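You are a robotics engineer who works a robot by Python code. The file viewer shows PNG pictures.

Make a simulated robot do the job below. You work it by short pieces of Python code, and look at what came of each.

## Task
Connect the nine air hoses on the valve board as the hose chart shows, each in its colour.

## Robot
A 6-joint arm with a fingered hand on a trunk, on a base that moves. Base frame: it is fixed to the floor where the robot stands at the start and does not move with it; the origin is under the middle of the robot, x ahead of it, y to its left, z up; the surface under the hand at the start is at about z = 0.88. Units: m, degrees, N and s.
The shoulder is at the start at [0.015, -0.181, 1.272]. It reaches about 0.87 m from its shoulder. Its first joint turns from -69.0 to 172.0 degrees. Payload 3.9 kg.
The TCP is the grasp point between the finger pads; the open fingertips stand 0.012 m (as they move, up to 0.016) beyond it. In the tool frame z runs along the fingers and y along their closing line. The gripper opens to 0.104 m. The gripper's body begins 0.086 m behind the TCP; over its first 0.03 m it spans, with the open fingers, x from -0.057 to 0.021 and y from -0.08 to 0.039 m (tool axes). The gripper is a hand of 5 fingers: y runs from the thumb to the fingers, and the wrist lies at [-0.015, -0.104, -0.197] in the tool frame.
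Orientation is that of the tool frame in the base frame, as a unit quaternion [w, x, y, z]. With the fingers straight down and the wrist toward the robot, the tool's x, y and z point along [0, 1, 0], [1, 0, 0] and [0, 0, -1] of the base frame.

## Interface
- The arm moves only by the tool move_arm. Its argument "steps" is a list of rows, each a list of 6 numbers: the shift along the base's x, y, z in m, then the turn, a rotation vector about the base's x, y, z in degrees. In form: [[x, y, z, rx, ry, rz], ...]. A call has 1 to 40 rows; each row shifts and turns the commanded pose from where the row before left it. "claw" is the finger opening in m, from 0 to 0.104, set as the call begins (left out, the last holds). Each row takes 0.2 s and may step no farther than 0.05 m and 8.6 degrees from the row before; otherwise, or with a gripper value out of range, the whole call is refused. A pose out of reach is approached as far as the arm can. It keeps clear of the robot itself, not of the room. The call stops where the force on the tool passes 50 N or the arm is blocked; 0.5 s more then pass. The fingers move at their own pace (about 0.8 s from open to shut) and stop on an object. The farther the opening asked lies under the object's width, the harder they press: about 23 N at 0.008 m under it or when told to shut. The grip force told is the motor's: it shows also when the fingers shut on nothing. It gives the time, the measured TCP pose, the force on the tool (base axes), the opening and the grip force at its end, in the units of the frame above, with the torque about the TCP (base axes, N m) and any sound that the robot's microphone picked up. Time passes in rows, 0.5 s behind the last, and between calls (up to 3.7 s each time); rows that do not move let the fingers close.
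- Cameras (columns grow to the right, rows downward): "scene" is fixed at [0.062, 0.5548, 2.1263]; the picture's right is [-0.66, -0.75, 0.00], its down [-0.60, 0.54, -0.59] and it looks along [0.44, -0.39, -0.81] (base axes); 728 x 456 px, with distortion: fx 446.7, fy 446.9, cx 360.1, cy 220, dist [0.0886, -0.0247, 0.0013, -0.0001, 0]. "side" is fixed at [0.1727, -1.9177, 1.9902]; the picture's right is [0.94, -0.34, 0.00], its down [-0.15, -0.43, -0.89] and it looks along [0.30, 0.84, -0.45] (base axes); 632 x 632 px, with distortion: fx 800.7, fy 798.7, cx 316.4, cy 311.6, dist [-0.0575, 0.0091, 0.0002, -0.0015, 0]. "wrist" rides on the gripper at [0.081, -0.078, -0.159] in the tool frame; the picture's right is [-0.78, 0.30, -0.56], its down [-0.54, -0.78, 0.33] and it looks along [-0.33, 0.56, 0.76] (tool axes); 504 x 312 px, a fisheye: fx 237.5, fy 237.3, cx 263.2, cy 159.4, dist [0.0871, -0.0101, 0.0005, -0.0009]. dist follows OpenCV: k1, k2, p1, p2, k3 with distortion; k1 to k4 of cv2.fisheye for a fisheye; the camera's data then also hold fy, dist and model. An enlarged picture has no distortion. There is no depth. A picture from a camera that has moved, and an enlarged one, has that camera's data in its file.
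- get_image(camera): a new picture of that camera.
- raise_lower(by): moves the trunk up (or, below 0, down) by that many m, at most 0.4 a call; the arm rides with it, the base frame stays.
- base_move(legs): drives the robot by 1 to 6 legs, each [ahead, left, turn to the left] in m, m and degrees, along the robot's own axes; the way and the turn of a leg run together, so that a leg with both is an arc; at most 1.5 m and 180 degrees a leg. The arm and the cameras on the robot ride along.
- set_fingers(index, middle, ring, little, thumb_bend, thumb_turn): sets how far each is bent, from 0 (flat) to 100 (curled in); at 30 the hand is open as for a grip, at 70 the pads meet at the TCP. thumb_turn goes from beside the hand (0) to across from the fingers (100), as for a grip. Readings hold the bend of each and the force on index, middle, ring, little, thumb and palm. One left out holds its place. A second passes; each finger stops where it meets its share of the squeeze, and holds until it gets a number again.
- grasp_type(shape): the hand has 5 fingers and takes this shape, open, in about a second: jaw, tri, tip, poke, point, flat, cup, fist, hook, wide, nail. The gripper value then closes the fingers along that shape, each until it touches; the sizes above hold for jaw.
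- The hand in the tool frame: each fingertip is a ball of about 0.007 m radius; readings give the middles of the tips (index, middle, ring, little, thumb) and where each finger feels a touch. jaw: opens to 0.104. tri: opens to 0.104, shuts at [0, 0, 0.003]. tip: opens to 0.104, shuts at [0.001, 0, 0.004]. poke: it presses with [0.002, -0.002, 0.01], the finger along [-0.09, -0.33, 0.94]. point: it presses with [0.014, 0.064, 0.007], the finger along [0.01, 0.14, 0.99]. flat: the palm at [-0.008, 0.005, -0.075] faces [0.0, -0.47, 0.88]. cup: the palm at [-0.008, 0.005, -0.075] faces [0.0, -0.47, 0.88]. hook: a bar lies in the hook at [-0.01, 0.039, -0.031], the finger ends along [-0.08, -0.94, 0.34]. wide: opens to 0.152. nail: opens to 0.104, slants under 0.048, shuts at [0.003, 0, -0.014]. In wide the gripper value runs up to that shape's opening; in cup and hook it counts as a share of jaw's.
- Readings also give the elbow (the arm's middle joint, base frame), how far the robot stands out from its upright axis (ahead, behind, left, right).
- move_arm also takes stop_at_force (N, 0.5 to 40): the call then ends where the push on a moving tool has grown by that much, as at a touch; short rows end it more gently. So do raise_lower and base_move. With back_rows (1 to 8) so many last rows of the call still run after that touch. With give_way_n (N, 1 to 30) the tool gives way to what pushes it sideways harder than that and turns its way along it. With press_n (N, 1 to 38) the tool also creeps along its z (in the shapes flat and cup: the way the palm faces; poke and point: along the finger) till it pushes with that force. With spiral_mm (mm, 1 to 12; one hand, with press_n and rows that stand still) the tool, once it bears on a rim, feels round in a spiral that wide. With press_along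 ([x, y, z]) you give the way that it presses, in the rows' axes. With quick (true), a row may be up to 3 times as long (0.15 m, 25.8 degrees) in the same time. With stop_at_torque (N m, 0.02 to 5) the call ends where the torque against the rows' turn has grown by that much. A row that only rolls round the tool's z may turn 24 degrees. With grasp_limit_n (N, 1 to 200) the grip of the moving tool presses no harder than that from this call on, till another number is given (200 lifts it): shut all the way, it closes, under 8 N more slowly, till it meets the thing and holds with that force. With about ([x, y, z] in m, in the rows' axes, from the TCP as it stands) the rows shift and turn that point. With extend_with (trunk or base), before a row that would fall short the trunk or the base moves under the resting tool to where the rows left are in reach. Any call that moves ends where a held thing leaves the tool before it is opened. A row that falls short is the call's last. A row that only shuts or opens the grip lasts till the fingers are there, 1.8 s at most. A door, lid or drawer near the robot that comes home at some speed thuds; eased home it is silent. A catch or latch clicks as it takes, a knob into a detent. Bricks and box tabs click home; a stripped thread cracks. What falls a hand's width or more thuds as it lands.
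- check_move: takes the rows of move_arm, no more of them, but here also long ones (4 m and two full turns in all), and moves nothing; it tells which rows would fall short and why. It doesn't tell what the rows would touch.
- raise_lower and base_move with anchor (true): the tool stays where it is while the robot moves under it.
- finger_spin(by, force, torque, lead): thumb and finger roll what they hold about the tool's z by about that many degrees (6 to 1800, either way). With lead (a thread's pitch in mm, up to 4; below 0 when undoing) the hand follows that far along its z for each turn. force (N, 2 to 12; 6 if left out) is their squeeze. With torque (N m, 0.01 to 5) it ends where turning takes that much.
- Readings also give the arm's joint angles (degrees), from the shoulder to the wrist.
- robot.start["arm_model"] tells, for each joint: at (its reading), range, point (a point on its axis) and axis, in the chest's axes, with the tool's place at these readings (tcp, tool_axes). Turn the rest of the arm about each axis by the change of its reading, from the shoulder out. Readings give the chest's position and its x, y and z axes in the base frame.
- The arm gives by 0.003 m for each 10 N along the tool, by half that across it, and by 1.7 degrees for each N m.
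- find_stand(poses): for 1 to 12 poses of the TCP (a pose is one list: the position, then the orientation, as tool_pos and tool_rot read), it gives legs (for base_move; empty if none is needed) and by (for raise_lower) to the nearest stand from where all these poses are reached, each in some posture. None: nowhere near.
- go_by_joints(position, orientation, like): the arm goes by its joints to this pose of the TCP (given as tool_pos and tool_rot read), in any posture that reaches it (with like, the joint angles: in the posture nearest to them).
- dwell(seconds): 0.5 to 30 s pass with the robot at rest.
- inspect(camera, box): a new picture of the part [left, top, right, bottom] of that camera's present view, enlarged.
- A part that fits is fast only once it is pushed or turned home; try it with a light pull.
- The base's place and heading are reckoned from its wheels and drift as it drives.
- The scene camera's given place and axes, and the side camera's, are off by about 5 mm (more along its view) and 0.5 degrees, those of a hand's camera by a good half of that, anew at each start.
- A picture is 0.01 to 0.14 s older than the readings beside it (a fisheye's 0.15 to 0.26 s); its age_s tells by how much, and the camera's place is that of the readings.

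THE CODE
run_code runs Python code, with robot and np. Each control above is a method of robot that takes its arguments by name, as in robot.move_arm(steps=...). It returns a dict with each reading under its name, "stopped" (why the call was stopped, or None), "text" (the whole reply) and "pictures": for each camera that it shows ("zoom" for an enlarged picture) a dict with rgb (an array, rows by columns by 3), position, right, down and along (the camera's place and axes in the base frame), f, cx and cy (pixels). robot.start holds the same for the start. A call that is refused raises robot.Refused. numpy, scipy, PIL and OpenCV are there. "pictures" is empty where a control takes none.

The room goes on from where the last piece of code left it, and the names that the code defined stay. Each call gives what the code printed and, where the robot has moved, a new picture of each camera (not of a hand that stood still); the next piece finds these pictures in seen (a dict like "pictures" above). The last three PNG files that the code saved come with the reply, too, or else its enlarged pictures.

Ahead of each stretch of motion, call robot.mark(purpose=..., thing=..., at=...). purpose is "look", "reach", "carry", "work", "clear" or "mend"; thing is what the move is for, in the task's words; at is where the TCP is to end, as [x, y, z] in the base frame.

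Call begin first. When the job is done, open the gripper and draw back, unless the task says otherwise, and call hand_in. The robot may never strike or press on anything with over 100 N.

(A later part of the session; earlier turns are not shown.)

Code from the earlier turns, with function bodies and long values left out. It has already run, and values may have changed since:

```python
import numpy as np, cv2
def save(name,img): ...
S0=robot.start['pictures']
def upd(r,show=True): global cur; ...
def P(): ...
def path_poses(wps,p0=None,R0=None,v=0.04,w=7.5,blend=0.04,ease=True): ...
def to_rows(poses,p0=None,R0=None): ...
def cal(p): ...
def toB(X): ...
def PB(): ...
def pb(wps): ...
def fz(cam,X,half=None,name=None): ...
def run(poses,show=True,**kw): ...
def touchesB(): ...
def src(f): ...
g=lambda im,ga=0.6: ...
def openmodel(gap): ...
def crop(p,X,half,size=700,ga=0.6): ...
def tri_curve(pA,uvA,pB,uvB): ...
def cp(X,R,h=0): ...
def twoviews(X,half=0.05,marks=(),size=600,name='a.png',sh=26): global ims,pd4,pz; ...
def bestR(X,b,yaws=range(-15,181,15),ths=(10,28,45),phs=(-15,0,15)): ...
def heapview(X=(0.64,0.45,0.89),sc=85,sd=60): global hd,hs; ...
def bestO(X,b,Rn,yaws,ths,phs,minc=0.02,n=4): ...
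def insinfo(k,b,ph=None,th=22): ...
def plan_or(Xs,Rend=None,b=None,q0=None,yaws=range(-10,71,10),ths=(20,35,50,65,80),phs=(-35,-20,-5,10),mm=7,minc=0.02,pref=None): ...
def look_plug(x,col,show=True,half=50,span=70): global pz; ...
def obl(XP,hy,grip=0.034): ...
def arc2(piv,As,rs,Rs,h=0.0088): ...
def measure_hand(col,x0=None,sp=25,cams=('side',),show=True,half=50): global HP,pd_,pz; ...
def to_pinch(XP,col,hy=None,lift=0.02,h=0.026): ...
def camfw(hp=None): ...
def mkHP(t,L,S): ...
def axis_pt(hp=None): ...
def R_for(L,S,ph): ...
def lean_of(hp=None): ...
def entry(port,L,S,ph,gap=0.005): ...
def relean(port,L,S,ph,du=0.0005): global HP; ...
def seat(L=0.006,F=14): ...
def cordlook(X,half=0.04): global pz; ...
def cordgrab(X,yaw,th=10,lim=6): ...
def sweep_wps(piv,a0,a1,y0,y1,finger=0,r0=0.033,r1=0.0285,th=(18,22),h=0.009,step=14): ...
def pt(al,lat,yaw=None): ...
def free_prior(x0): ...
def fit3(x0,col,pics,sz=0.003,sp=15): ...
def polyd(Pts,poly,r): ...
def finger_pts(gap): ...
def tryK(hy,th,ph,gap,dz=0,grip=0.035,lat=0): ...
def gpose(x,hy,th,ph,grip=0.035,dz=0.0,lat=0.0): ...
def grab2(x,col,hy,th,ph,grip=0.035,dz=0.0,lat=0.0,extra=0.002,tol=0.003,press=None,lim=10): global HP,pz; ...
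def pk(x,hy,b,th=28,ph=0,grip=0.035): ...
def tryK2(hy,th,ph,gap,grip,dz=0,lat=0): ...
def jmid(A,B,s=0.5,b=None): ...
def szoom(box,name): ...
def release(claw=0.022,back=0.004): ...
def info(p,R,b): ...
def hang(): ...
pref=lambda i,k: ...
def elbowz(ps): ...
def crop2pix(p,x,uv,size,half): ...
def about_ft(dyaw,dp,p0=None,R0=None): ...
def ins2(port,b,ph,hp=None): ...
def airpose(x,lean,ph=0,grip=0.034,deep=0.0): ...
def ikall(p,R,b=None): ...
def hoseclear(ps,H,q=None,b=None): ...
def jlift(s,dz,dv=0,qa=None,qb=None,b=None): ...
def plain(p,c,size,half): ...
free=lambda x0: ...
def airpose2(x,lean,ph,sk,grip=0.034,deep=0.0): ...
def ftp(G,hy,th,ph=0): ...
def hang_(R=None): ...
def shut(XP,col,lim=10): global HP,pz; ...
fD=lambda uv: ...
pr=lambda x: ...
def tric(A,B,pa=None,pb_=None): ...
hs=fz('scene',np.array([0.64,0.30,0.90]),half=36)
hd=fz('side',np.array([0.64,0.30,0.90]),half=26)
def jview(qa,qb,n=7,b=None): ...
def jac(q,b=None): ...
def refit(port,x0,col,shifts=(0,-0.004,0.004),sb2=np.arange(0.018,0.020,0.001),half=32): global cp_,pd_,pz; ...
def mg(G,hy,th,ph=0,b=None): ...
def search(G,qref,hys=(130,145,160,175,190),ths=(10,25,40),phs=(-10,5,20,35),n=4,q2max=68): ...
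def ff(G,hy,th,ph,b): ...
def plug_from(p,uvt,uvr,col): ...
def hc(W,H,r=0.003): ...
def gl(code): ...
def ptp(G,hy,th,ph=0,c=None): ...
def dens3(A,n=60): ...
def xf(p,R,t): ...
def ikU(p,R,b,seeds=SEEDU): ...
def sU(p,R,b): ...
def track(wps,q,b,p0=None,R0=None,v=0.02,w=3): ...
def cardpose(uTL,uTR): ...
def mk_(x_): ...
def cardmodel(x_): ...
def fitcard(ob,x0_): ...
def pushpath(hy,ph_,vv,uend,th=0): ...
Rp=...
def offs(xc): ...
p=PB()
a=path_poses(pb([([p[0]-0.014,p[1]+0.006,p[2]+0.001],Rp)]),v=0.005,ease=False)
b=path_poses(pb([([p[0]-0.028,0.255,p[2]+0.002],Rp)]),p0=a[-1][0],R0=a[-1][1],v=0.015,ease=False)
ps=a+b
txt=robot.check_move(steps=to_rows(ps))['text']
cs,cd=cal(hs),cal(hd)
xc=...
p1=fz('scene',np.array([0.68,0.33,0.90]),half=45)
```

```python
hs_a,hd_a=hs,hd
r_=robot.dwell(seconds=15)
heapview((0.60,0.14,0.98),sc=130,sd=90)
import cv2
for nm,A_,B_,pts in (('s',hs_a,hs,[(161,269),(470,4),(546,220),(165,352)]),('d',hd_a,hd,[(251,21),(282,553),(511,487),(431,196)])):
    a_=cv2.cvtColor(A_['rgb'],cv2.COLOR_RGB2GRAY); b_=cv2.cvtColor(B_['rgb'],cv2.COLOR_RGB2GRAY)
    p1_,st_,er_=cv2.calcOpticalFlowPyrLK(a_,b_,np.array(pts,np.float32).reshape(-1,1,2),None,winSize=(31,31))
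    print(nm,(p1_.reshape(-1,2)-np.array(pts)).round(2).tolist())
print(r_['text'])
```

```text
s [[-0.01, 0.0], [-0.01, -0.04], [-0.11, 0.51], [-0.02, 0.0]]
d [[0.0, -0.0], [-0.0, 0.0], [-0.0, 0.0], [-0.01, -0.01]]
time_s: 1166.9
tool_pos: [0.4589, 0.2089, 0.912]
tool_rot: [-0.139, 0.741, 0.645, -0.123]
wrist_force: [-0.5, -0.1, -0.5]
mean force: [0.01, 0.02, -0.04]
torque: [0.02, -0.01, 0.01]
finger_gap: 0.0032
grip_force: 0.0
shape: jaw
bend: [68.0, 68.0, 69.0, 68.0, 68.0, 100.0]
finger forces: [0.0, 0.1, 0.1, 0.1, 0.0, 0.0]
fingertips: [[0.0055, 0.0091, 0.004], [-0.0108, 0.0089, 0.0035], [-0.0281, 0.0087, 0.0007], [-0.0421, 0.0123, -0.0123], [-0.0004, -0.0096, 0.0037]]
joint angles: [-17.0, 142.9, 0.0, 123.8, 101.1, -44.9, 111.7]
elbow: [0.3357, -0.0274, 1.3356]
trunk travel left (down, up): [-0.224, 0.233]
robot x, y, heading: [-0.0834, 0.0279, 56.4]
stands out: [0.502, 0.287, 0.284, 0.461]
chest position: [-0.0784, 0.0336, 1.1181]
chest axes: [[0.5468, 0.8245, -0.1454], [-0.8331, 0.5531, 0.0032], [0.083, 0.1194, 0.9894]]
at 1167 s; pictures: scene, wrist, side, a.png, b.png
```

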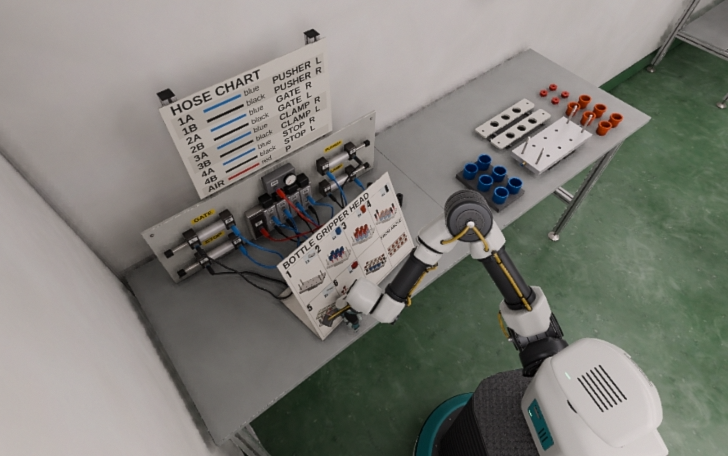

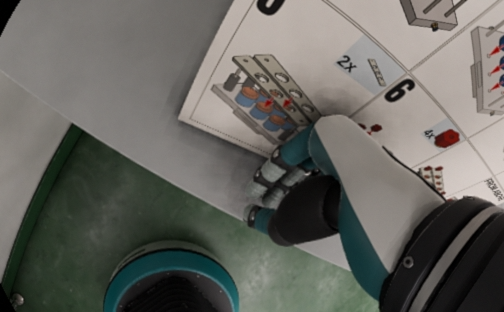

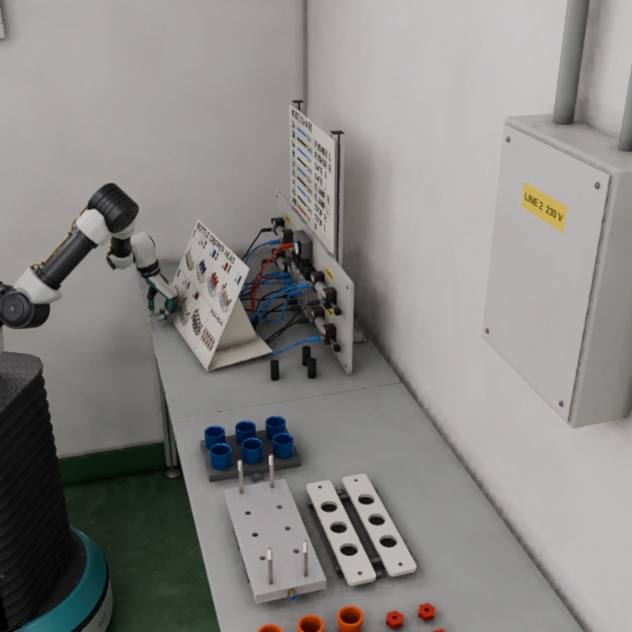

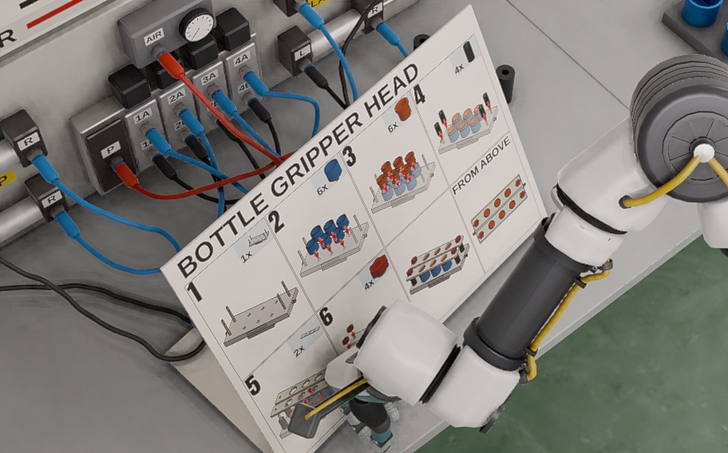

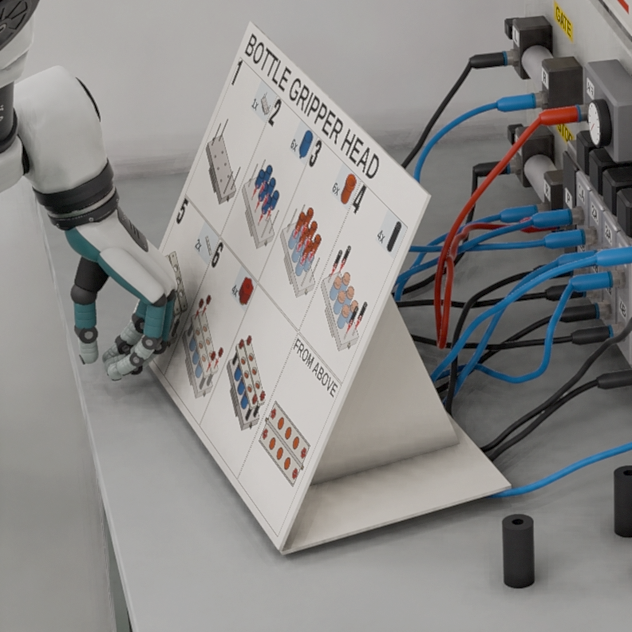

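```python
print(toB(P()).round(4)); offs(xc); print({k:v_.round(3).tolist() for k,v_ in cardmodel(xc).items()})
print({k:v_.round(3).tolist() for k,v_ in cardmodel(np.array([0.525,0.146,0.882,0,0,0.])).items()})
ps=path_poses(pb([(np.array([0.483,0.250,0.914]),Rp)]),v=0.005)
print(len(ps)); print(robot.check_move(steps=to_rows(ps))['text'])
```

```text
[0.435 0.256 0.914]
{'BR': 8, 'BL': 64, 'RR': 29, 'RL': 70, 'TL': 84, 'TR': 27, 'G': 49, 'C': 39, 'front mid': 31, 'rear mid': 42, 'top mid': 53, 'base mid': 33, 'plate mid': 40}
{'BR': [0.529, -0.07, 0.888], 'BL': [0.462, 0.344, 0.884], 'RR': [0.716, -0.04, 0.901], 'RL': [0.649, 0.375, 0.897], 'TL': [0.592, 0.368, 1.155], 'TR': [0.659, -0.047, 1.159], 'G': [0.609, 0.161, 1.12], 'C': [0.595, 0.154, 0.981]}
{'BR': [0.525, -0.064, 0.884], 'BL': [0.525, 0.356, 0.884], 'RR': [0.715, -0.064, 0.885], 'RL': [0.715, 0.356, 0.885], 'TL': [0.675, 0.356, 1.146], 'TR': [0.675, -0.064, 1.146], 'G': [0.656, 0.149, 1.11], 'C': [0.632, 0.146, 0.972]}
11
every row is in reach
fingertips at the last pose, as now bent (base frame): [[0.514, 0.202, 0.905], [0.512, 0.185, 0.905], [0.511, 0.168, 0.908], [0.516, 0.153, 0.918], [0.496, 0.199, 0.912]]
at 1167 s; pictures: scene, wrist, side
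```

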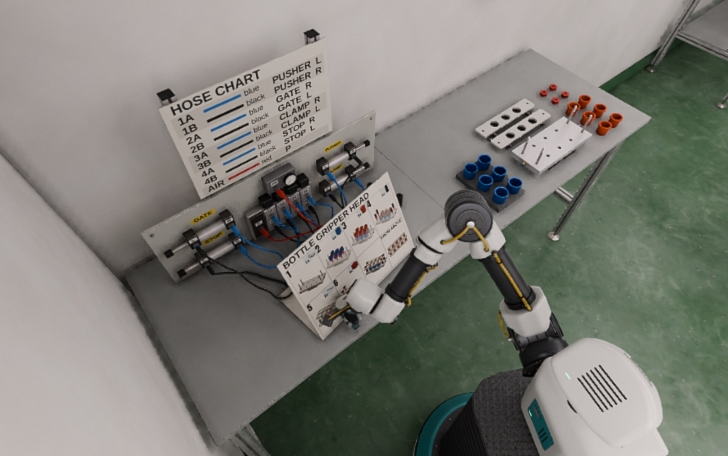

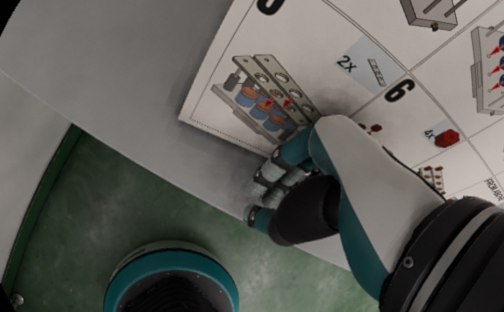

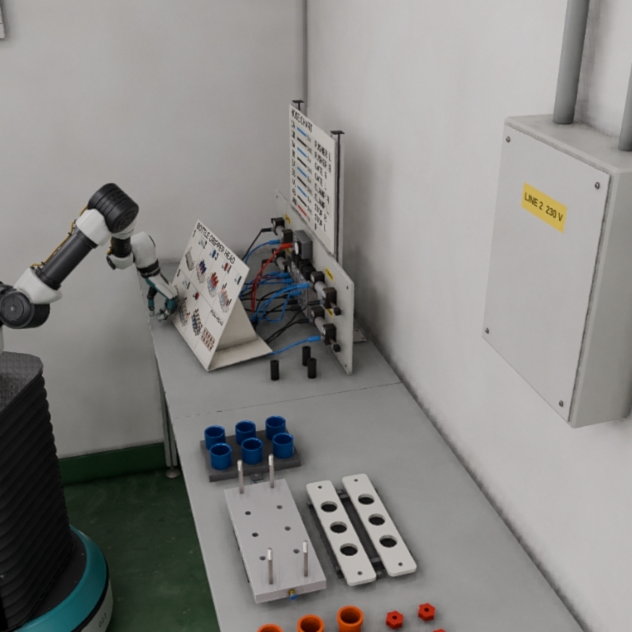

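```python
robot.mark(purpose='work',thing='tent card, squared on its first place',at=[float(x) for x in ps[-1][0]])
r_=run(ps,stop_at_force=8)
print(toB(P()).round(4))
heapview((0.60,0.14,0.98),sc=130,sd=90)
```

```text
t 1169.6 p [0.5059, 0.1989, 0.9129] F [-4.8, 1.2, 2.4] T [-0.11, -0.18, -0.03] gap 0.0033 grip 0.0 q [-18.1, 137.4, 0.0, 116.4, 100.7, -48.0, 104.1] | stop: None ['touch: [-, [-0.0113, 0.0475, -0.0292], -, -, -]', "joints allow a turn about the tool's z of: [10.0, -70.0]"]
[0.482 0.251 0.915]
at 1170 s; pictures: scene, wrist, side, a.png, b.png
```

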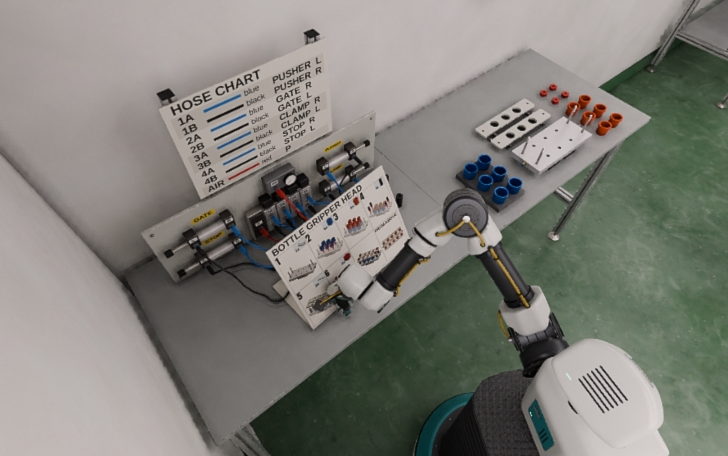

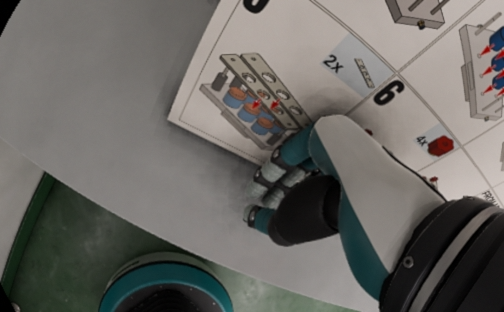

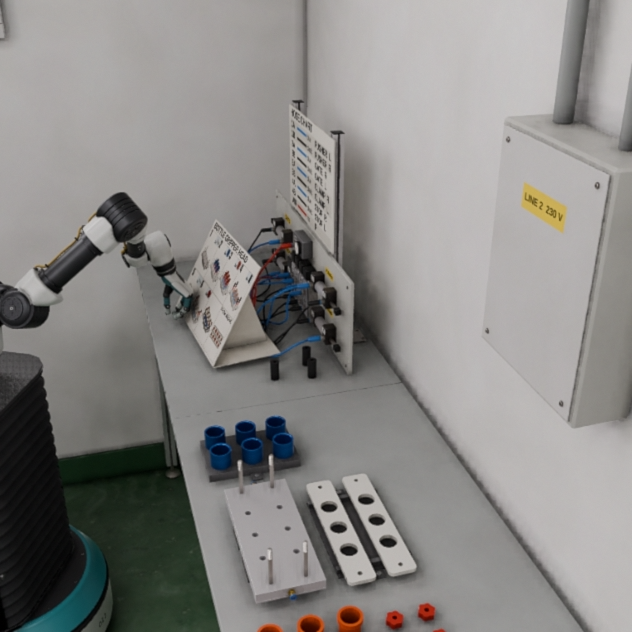

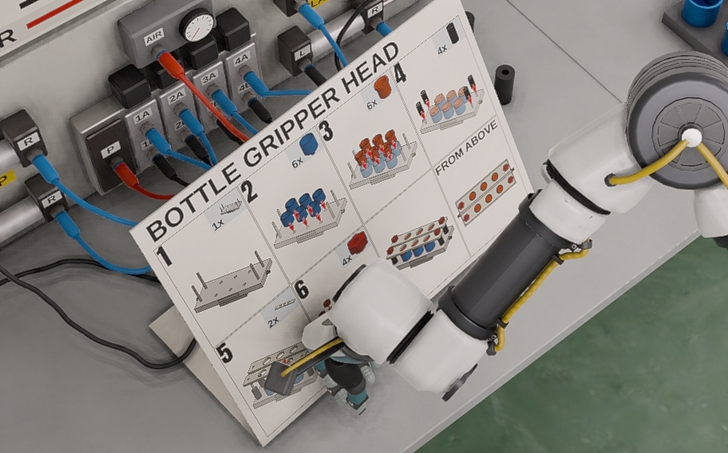

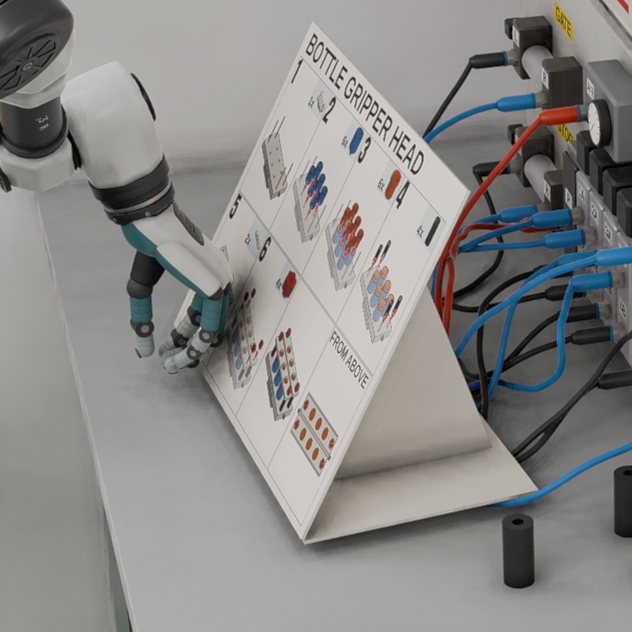

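```python
cs,cd=cal(hs),cal(hd)
xc=fitcard([(cs,'BL',(263,447)),(cd,'BR',(304,543)),(cs,'TL',(130,230)),(cd,'TL',(313,22)),(cd,'RR',(538,491)),(cd,'TR',(471,192)),(cs,'RL',(149,325))],xc); offs(xc)
ps=path_poses(pb([(np.array([0.428,0.250,0.916]),Rp)]),v=0.005)
print(len(ps)); print(robot.check_move(steps=to_rows(ps))['text'])
robot.mark(purpose='clear',thing='tent card',at=[float(x) for x in ps[-1][0]])
r_=run(ps)
print(toB(P()).round(4))
heapview((0.60,0.14,0.98),sc=130,sd=90)
```

```text
front mid [0.524 0.138 0.888] yaw 6.0 tilt 1.2 roll -1.4 res 0.7
{'BR': [0.546, -0.071, 0.895], 'BL': [0.503, 0.347, 0.885], 'RR': [0.735, -0.051, 0.9], 'RL': [0.692, 0.367, 0.89], 'TL': [0.646, 0.368, 1.15], 'TR': [0.69, -0.049, 1.16], 'G': [0.649, 0.16, 1.118], 'C': [0.629, 0.151, 0.98]}
{'BR': 25, 'BL': 24, 'RR': 28, 'RL': 26, 'TL': 32, 'TR': 25, 'G': 15, 'C': 10, 'front mid': 10, 'rear mid': 16, 'top mid': 18, 'base mid': 8, 'plate mid': 9}
12
every row is in reach
fingertips at the last pose, as now bent (base frame): [[0.46, 0.206, 0.906], [0.458, 0.19, 0.906], [0.457, 0.173, 0.909], [0.462, 0.158, 0.919], [0.442, 0.203, 0.913]]
t 1172.3 p [0.4529, 0.2003, 0.9132] F [1.0, -0.6, 0.2] T [-0.03, -0.01, -0.02] gap 0.0033 grip 0.0 q [-15.0, 140.6, 0.0, 125.9, 98.8, -47.1, 113.2] | stop: None ["joints allow a turn about the tool's z of: [0.0, -40.0]"]
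[0.429 0.247 0.915]
at 1172 s; pictures: scene, wrist, side, a.png, b.png
```

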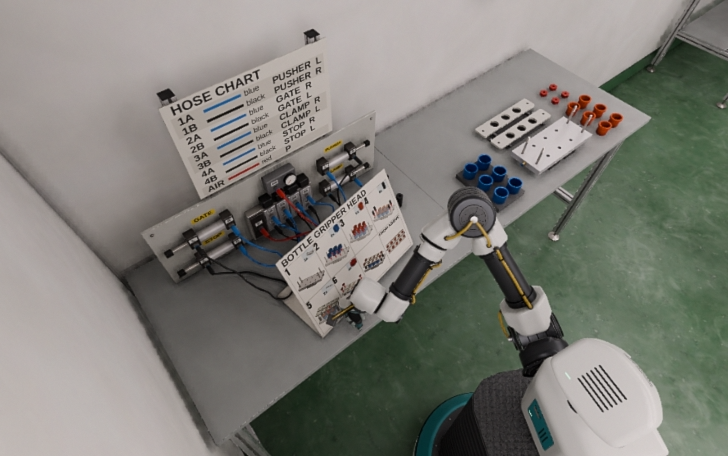

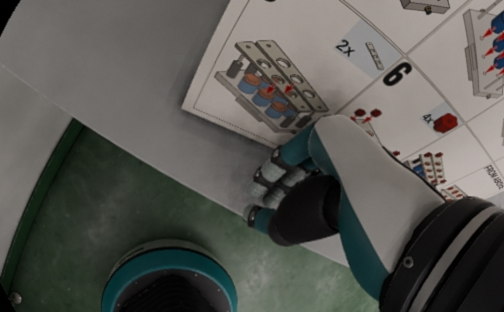

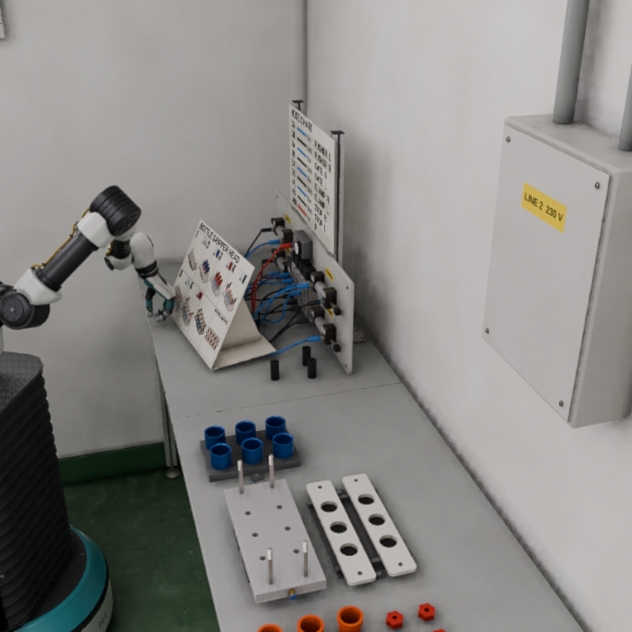

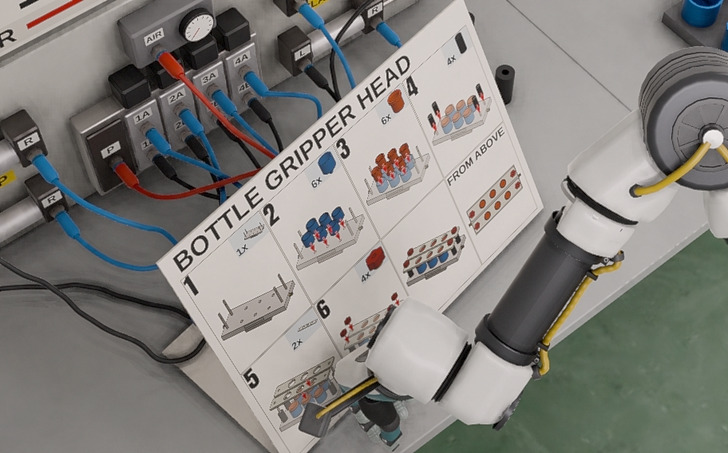

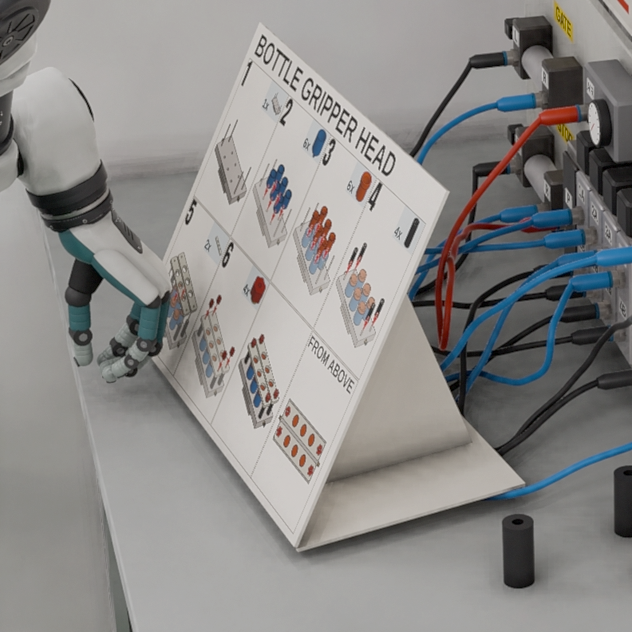

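```python
cs,cd=cal(hs),cal(hd)
xc=fitcard([(cs,'BR',(543,208)),(cd,'BR',(297,549)),(cs,'TL',(157,263)),(cd,'TL',(259,22)),(cd,'RR',(525,485)),(cd,'TR',(449,191)),(cs,'RL',(163,351))],xc); offs(xc)
print(r_['text'])
```

```text
front mid [0.503 0.132 0.886] yaw 10.2 tilt 2.8 roll -1.0 res 2.0
{'BR': [0.54, -0.074, 0.892], 'BL': [0.466, 0.339, 0.885], 'RR': [0.727, -0.041, 0.902], 'RL': [0.652, 0.373, 0.895], 'TL': [0.6, 0.368, 1.154], 'TR': [0.674, -0.046, 1.161], 'G': [0.619, 0.16, 1.121], 'C': [0.603, 0.152, 0.982]}
{'BR': 20, 'BL': 62, 'RR': 31, 'RL': 66, 'TL': 77, 'TR': 24, 'G': 40, 'C': 31, 'front mid': 27, 'rear mid': 35, 'top mid': 43, 'base mid': 26, 'plate mid': 31}
time_s: 1172.3
tool_pos: [0.4529, 0.2003, 0.9132]
tool_rot: [-0.138, 0.741, 0.645, -0.123]
wrist_force: [1.0, -0.6, 0.2]
torque: [-0.03, -0.01, -0.02]
finger_gap: 0.0033
grip_force: 0.0
shape: jaw
bend: [68.0, 68.0, 69.0, 68.0, 68.0, 100.0]
finger forces: [0.1, 0.1, 0.1, 0.1, 0.0, 0.1]
fingertips: [[0.0055, 0.0091, 0.004], [-0.0121, 0.0089, 0.0044], [-0.0281, 0.0087, 0.0007], [-0.0421, 0.0123, -0.0123], [-0.0004, -0.0096, 0.0037]]
joint angles: [-15.0, 140.6, 0.0, 125.9, 98.8, -47.1, 113.2]
elbow: [0.3358, -0.0418, 1.3358]
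joints allow a turn about the tool's z of: [0.0, -40.0]
trunk travel left (down, up): [-0.224, 0.233]
robot x, y, heading: [-0.0834, 0.0279, 56.4]
stands out: [0.492, 0.287, 0.284, 0.472]
chest position: [-0.0784, 0.0347, 1.1179]
chest axes: [[0.5469, 0.8245, -0.1453], [-0.8331, 0.5531, 0.0031], [0.0829, 0.1193, 0.9894]]
at 1172 s; pictures: none, as the robot has not moved
```

```python
robot.mark(purpose='clear',thing='tent card and valve board',at=[float(x) for x in P()+np.array([0,0,0.225])])
r_=upd(robot.raise_lower(by=0.225,stop_at_force=10) if False else robot.raise_lower(by=0.225))
print(toB(P()).round(3))
for d_ in ([-0.06,-0.03,0.02],[-0.05,-0.05,0.0],[-0.04,-0.08,0.02],[-0.04,0,0.03]):
    ps=path_poses(pb([(toB(P())+np.array(d_),None)]),v=0.02)
    print(d_,robot.check_move(steps=to_rows(ps))['text'][:300])
```

```text
t 1175.7 p [0.4524, 0.1979, 1.155] F [-0.1, -0.8, -0.1] T [-0.02, 0.02, -0.07] gap 0.0033 grip 0.0 q [-26.6, 147.2, 0.0, 120.1, 105.2, -40.8, 109.5] | stop: None []
[0.429 0.245 1.157]
[-0.06, -0.03, 0.02] every row is in reach
fingertips at the last pose, as now bent (base frame): [[0.396, 0.18, 1.17], [0.393, 0.162, 1.169], [0.393, 0.146, 1.172], [0.398, 0.131, 1.182], [0.378, 0.176, 1.177]]
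[-0.05, -0.05, 0.0] every row is in reach
fingertips at the last pose, as now bent (base frame): [[0.404, 0.159, 1.15], [0.401, 0.141, 1.149], [0.401, 0.125, 1.152], [0.406, 0.11, 1.162], [0.386, 0.155, 1.157]]
[-0.04, -0.08, 0.02] every row is in reach
fingertips at the last pose, as now bent (base frame): [[0.411, 0.128, 1.17], [0.408, 0.11, 1.169], [0.408, 0.094, 1.172], [0.412, 0.079, 1.182], [0.393, 0.124, 1.177]]
[-0.04, 0, 0.03] would fall short: row 2, 3 (row 2: joint 2 at its end (1 is at the shoulder); short by 0.018 m and 0.0 degrees; another posture of the arm reaches the last pose; with extend_with the robot looks for a place from which the rows are in reach)
fingertips at the last pose, as now bent (base frame): [[0.
at 1176 s; pictures: scene, wrist, side
```

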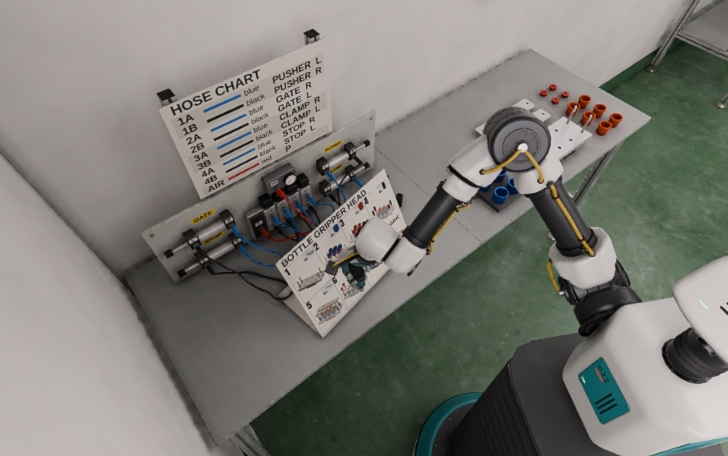

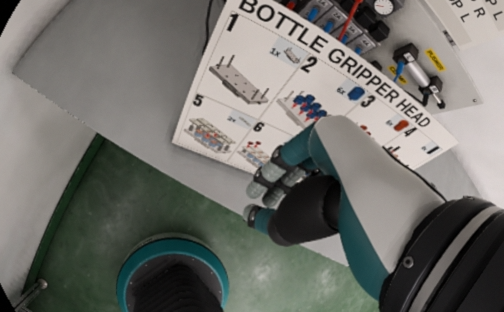

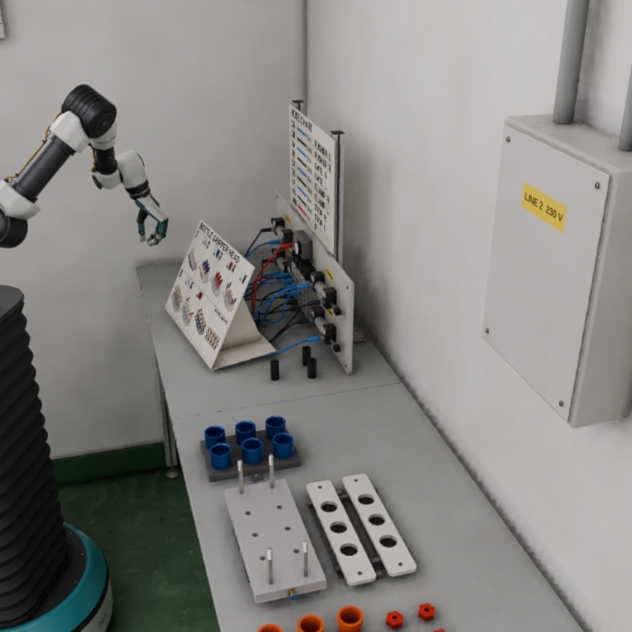

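```python
ps=path_poses(pb([(toB(P())+np.array([-0.075,-0.09,0.0]),None)]),v=0.025)
ck_=robot.check_move(steps=to_rows(ps))['text']; print(ck_[:200])
if ck_.startswith('every row'):
    robot.mark(purpose='clear',thing='valve board',at=[float(x) for x in ps[-1][0]])
    r_=run(ps,claw=0.104)
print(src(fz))
pa=fz('scene',np.array([0.80,0.16,0.98]),half=60); pb_=fz('side',np.array([0.80,0.16,0.98]),half=53)
save('a.png',g(pa['rgb'],0.7)); save('b.png',g(pb_['rgb'],0.7))
```

```text
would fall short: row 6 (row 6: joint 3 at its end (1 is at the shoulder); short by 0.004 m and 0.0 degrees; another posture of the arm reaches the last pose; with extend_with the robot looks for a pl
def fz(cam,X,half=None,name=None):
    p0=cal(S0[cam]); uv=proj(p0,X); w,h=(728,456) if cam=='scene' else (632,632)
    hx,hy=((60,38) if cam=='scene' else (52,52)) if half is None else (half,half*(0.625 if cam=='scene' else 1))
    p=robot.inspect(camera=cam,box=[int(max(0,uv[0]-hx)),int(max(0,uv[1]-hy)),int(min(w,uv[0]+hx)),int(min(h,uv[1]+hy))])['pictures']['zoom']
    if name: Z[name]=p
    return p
at 1176 s; pictures: scene, wrist, side, a.png, b.png
```

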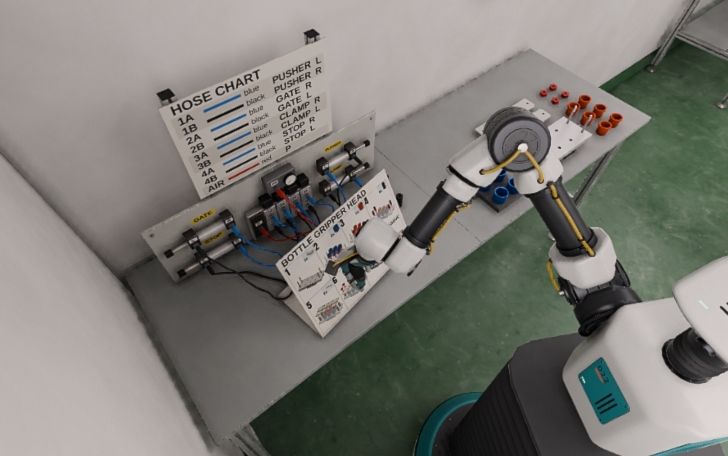

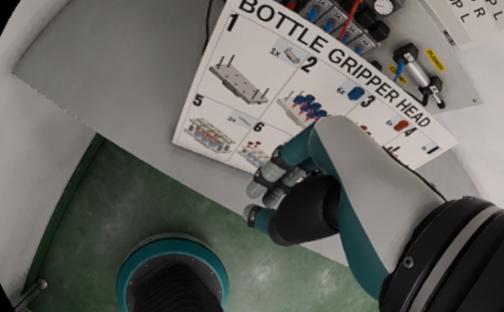

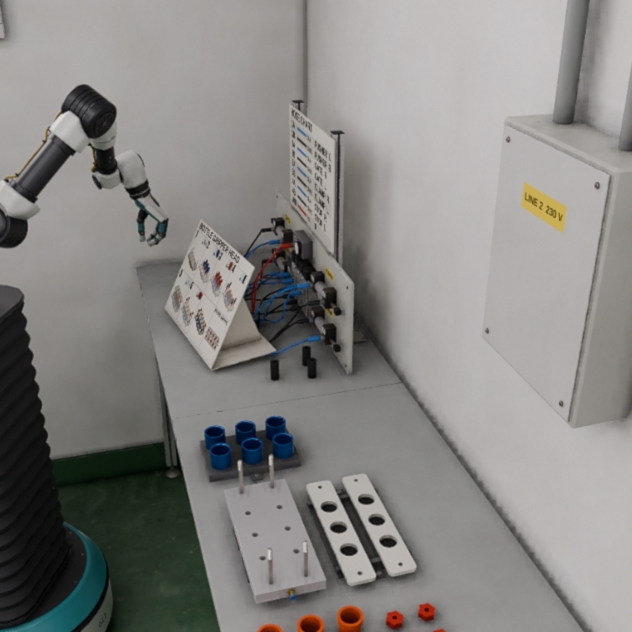

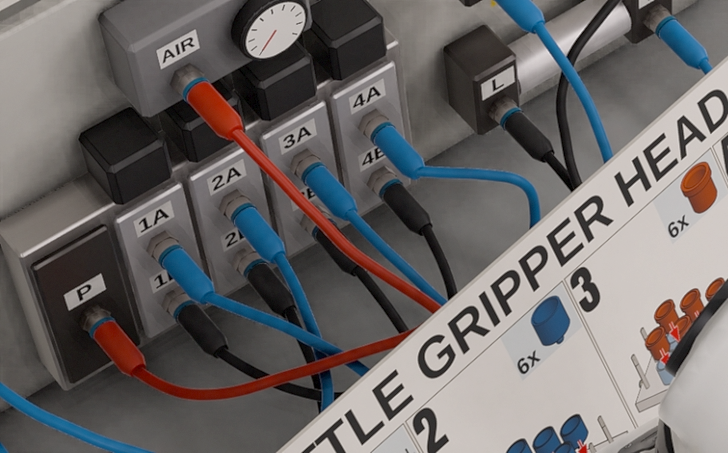

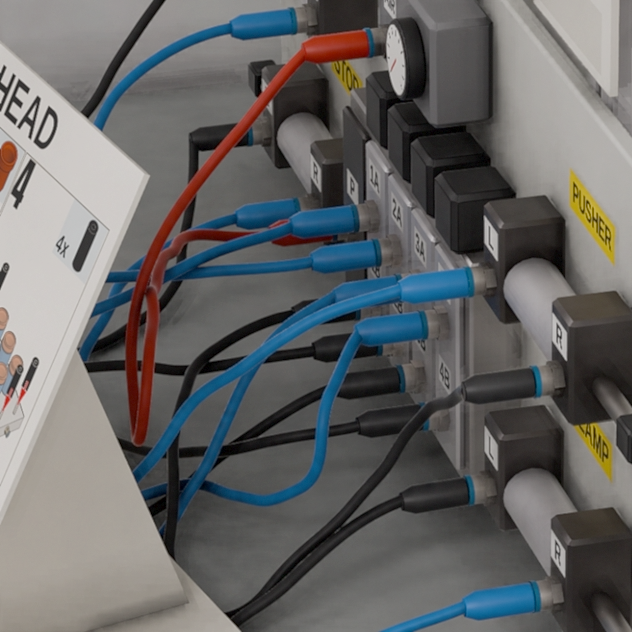

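```python
ps=path_poses(pb([(toB(P())+np.array([-0.06,-0.05,0.01]),None)]),v=0.018)
ck_=robot.check_move(steps=to_rows(ps))['text']; print(ck_[:200])
if ck_.startswith('every row'):
    robot.mark(purpose='clear',thing='valve board',at=[float(x) for x in ps[-1][0]])
    r_=run(ps,claw=0.104)
za=robot.inspect(camera='scene',box=[165,205,285,280])['pictures']['zoom']
zb=robot.inspect(camera='scene',box=[295,135,415,210])['pictures']['zoom']
zc=robot.inspect(camera='side',box=[235,205,345,385])['pictures']['zoom']
save('a.png',g(za['rgb'],0.7)); save('b.png',g(zb['rgb'],0.7)); save('c.png',g(zc['rgb'],0.7))
```

```text
every row is in reach
fingertips at the last pose, as now bent (base frame): [[0.394, 0.16, 1.16], [0.391, 0.142, 1.159], [0.391, 0.126, 1.162], [0.395, 0.111, 1.172], [0.376, 0.156, 1.167]]
t 1178.0 p [0.3855, 0.1544, 1.1658] F [1.2, -0.3, -0.1] T [-0.01, 0.0, 0.0] gap 0.1029 grip 0.0 q [-13.6, 135.5, 0.0, 137.3, 92.8, -53.2, 121.8] | stop: None ["joints allow a turn about the tool's z of: [10.0, -20.0]"]
at 1178 s; pictures: scene, wrist, side, a.png, b.png, c.png
```

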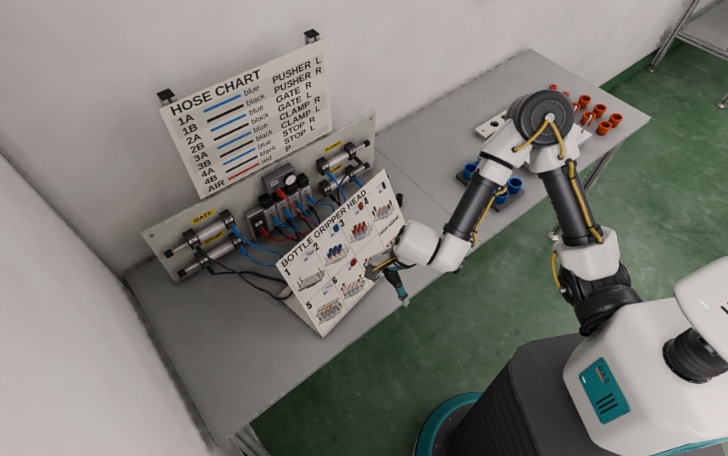

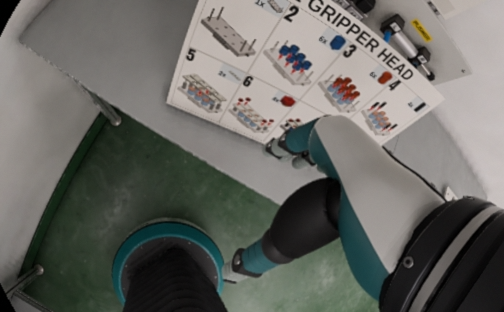

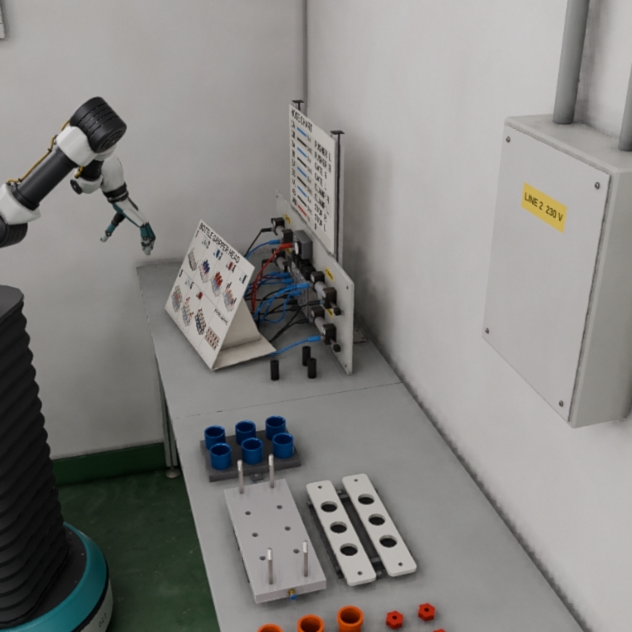

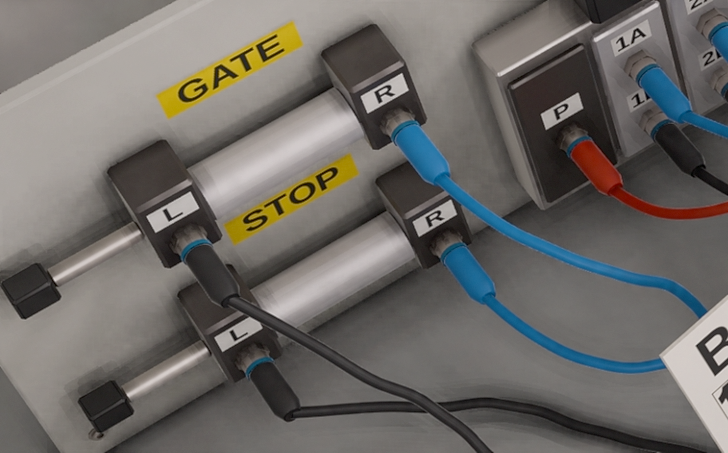

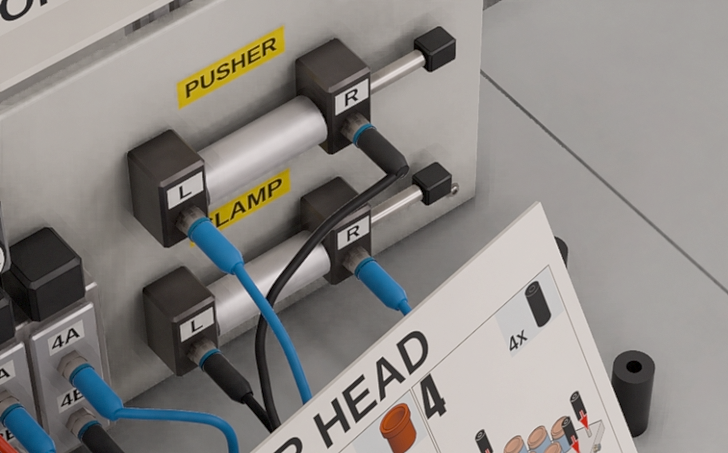

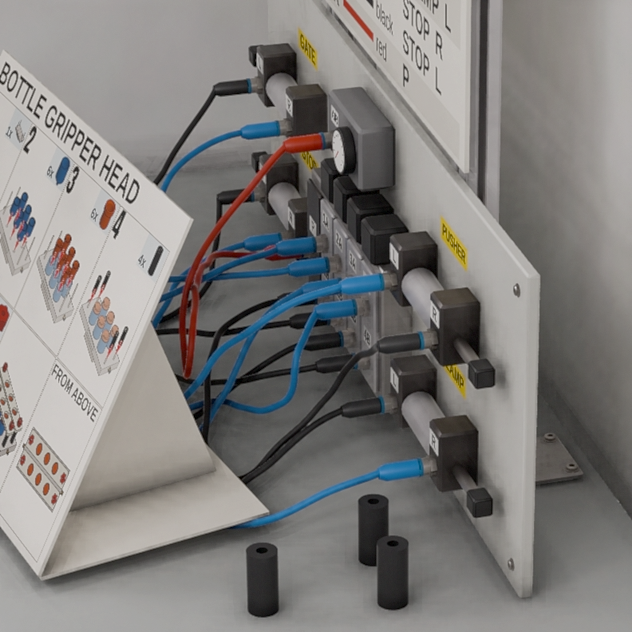

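```python
now_s=robot.get_image(camera='scene')['pictures']['scene']['rgb']; now_d=robot.get_image(camera='side')['pictures']['side']['rgb']
A_=np.hstack([S0['side']['rgb'][190:632,120:450],now_d[190:632,120:450]])
save('a.png',cv2.resize(g(A_,0.8),None,fx=2,fy=2,interpolation=cv2.INTER_CUBIC))
B_=np.vstack([S0['scene']['rgb'][30:350,110:660],now_s[30:350,110:660]])
save('b.png',cv2.resize(g(B_,0.8),None,fx=1.8,fy=1.8,interpolation=cv2.INTER_CUBIC))
zc=robot.inspect(camera='scene',box=[125,35,385,200])['pictures']['zoom']; save('c.png',g(zc['rgb'],0.8))
hs_a,hd_a=hs,hd
hs=fz('scene',np.array((0.60,0.14,0.98)),half=130); hd=fz('side',np.array((0.60,0.14,0.98)),half=90)
for nm,A_,B_,pts in (('s',hs_a,hs,[(157,263),(163,351)]),('d',hd_a,hd,[(259,22),(297,549),(525,485),(449,191)])):
    a_=cv2.cvtColor(A_['rgb'],cv2.COLOR_RGB2GRAY); b_=cv2.cvtColor(B_['rgb'],cv2.COLOR_RGB2GRAY)
    p1_,st_,er_=cv2.calcOpticalFlowPyrLK(a_,b_,np.array(pts,np.float32).reshape(-1,1,2),None,winSize=(31,31),maxLevel=1)
    print(nm,(p1_.reshape(-1,2)-np.array(pts)).round(2).tolist())
```

```text
s [[0.07, 0.04], [-0.02, -0.0]]
d [[0.02, 0.04], [0.01, -0.02], [-0.01, -0.0], [-0.07, 0.03]]
at 1178 s; pictures: a.png, b.png, c.png
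```

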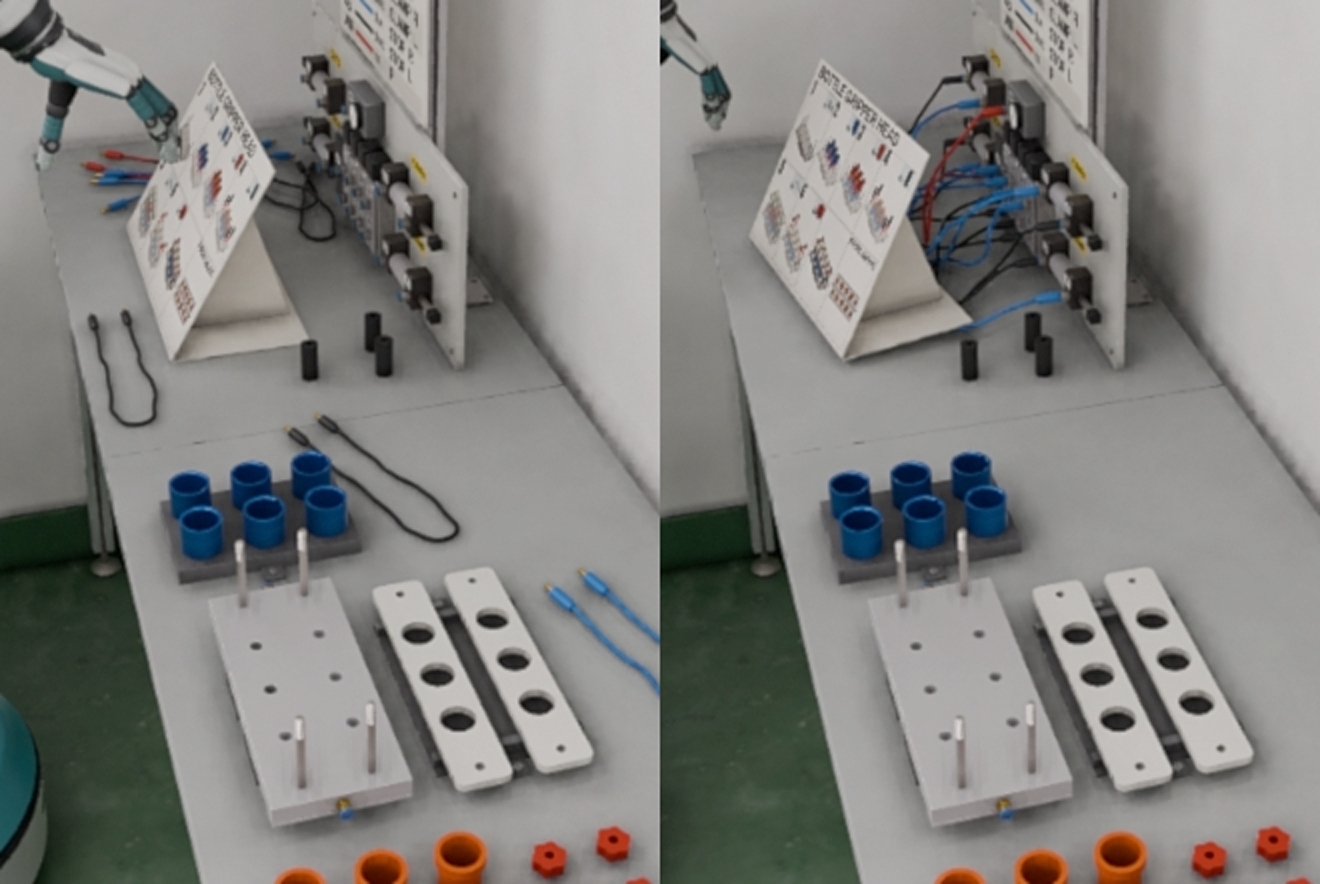

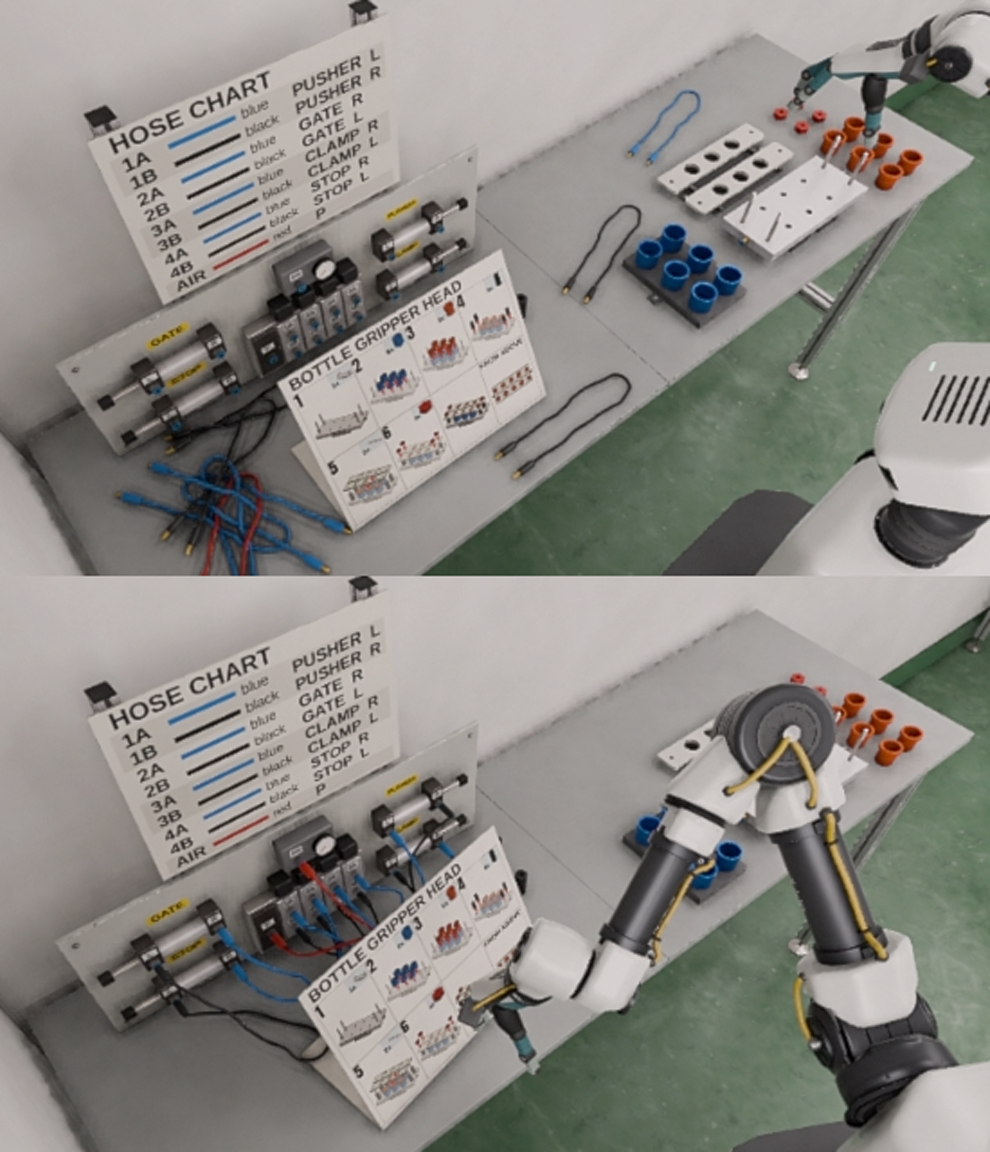

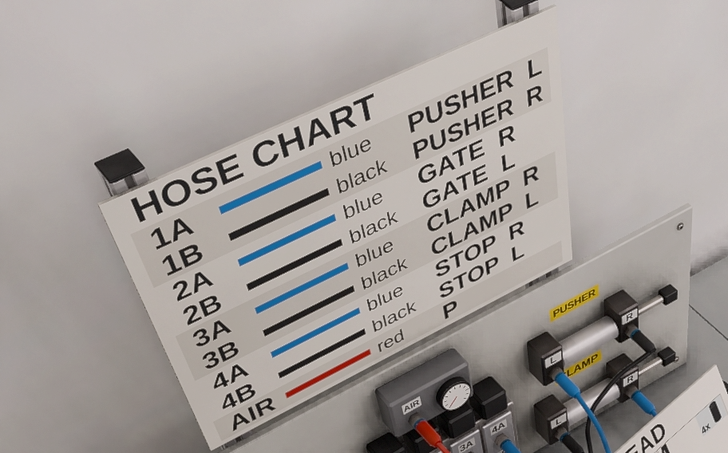

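Request:
hand_in()

```text
Handed in.
```

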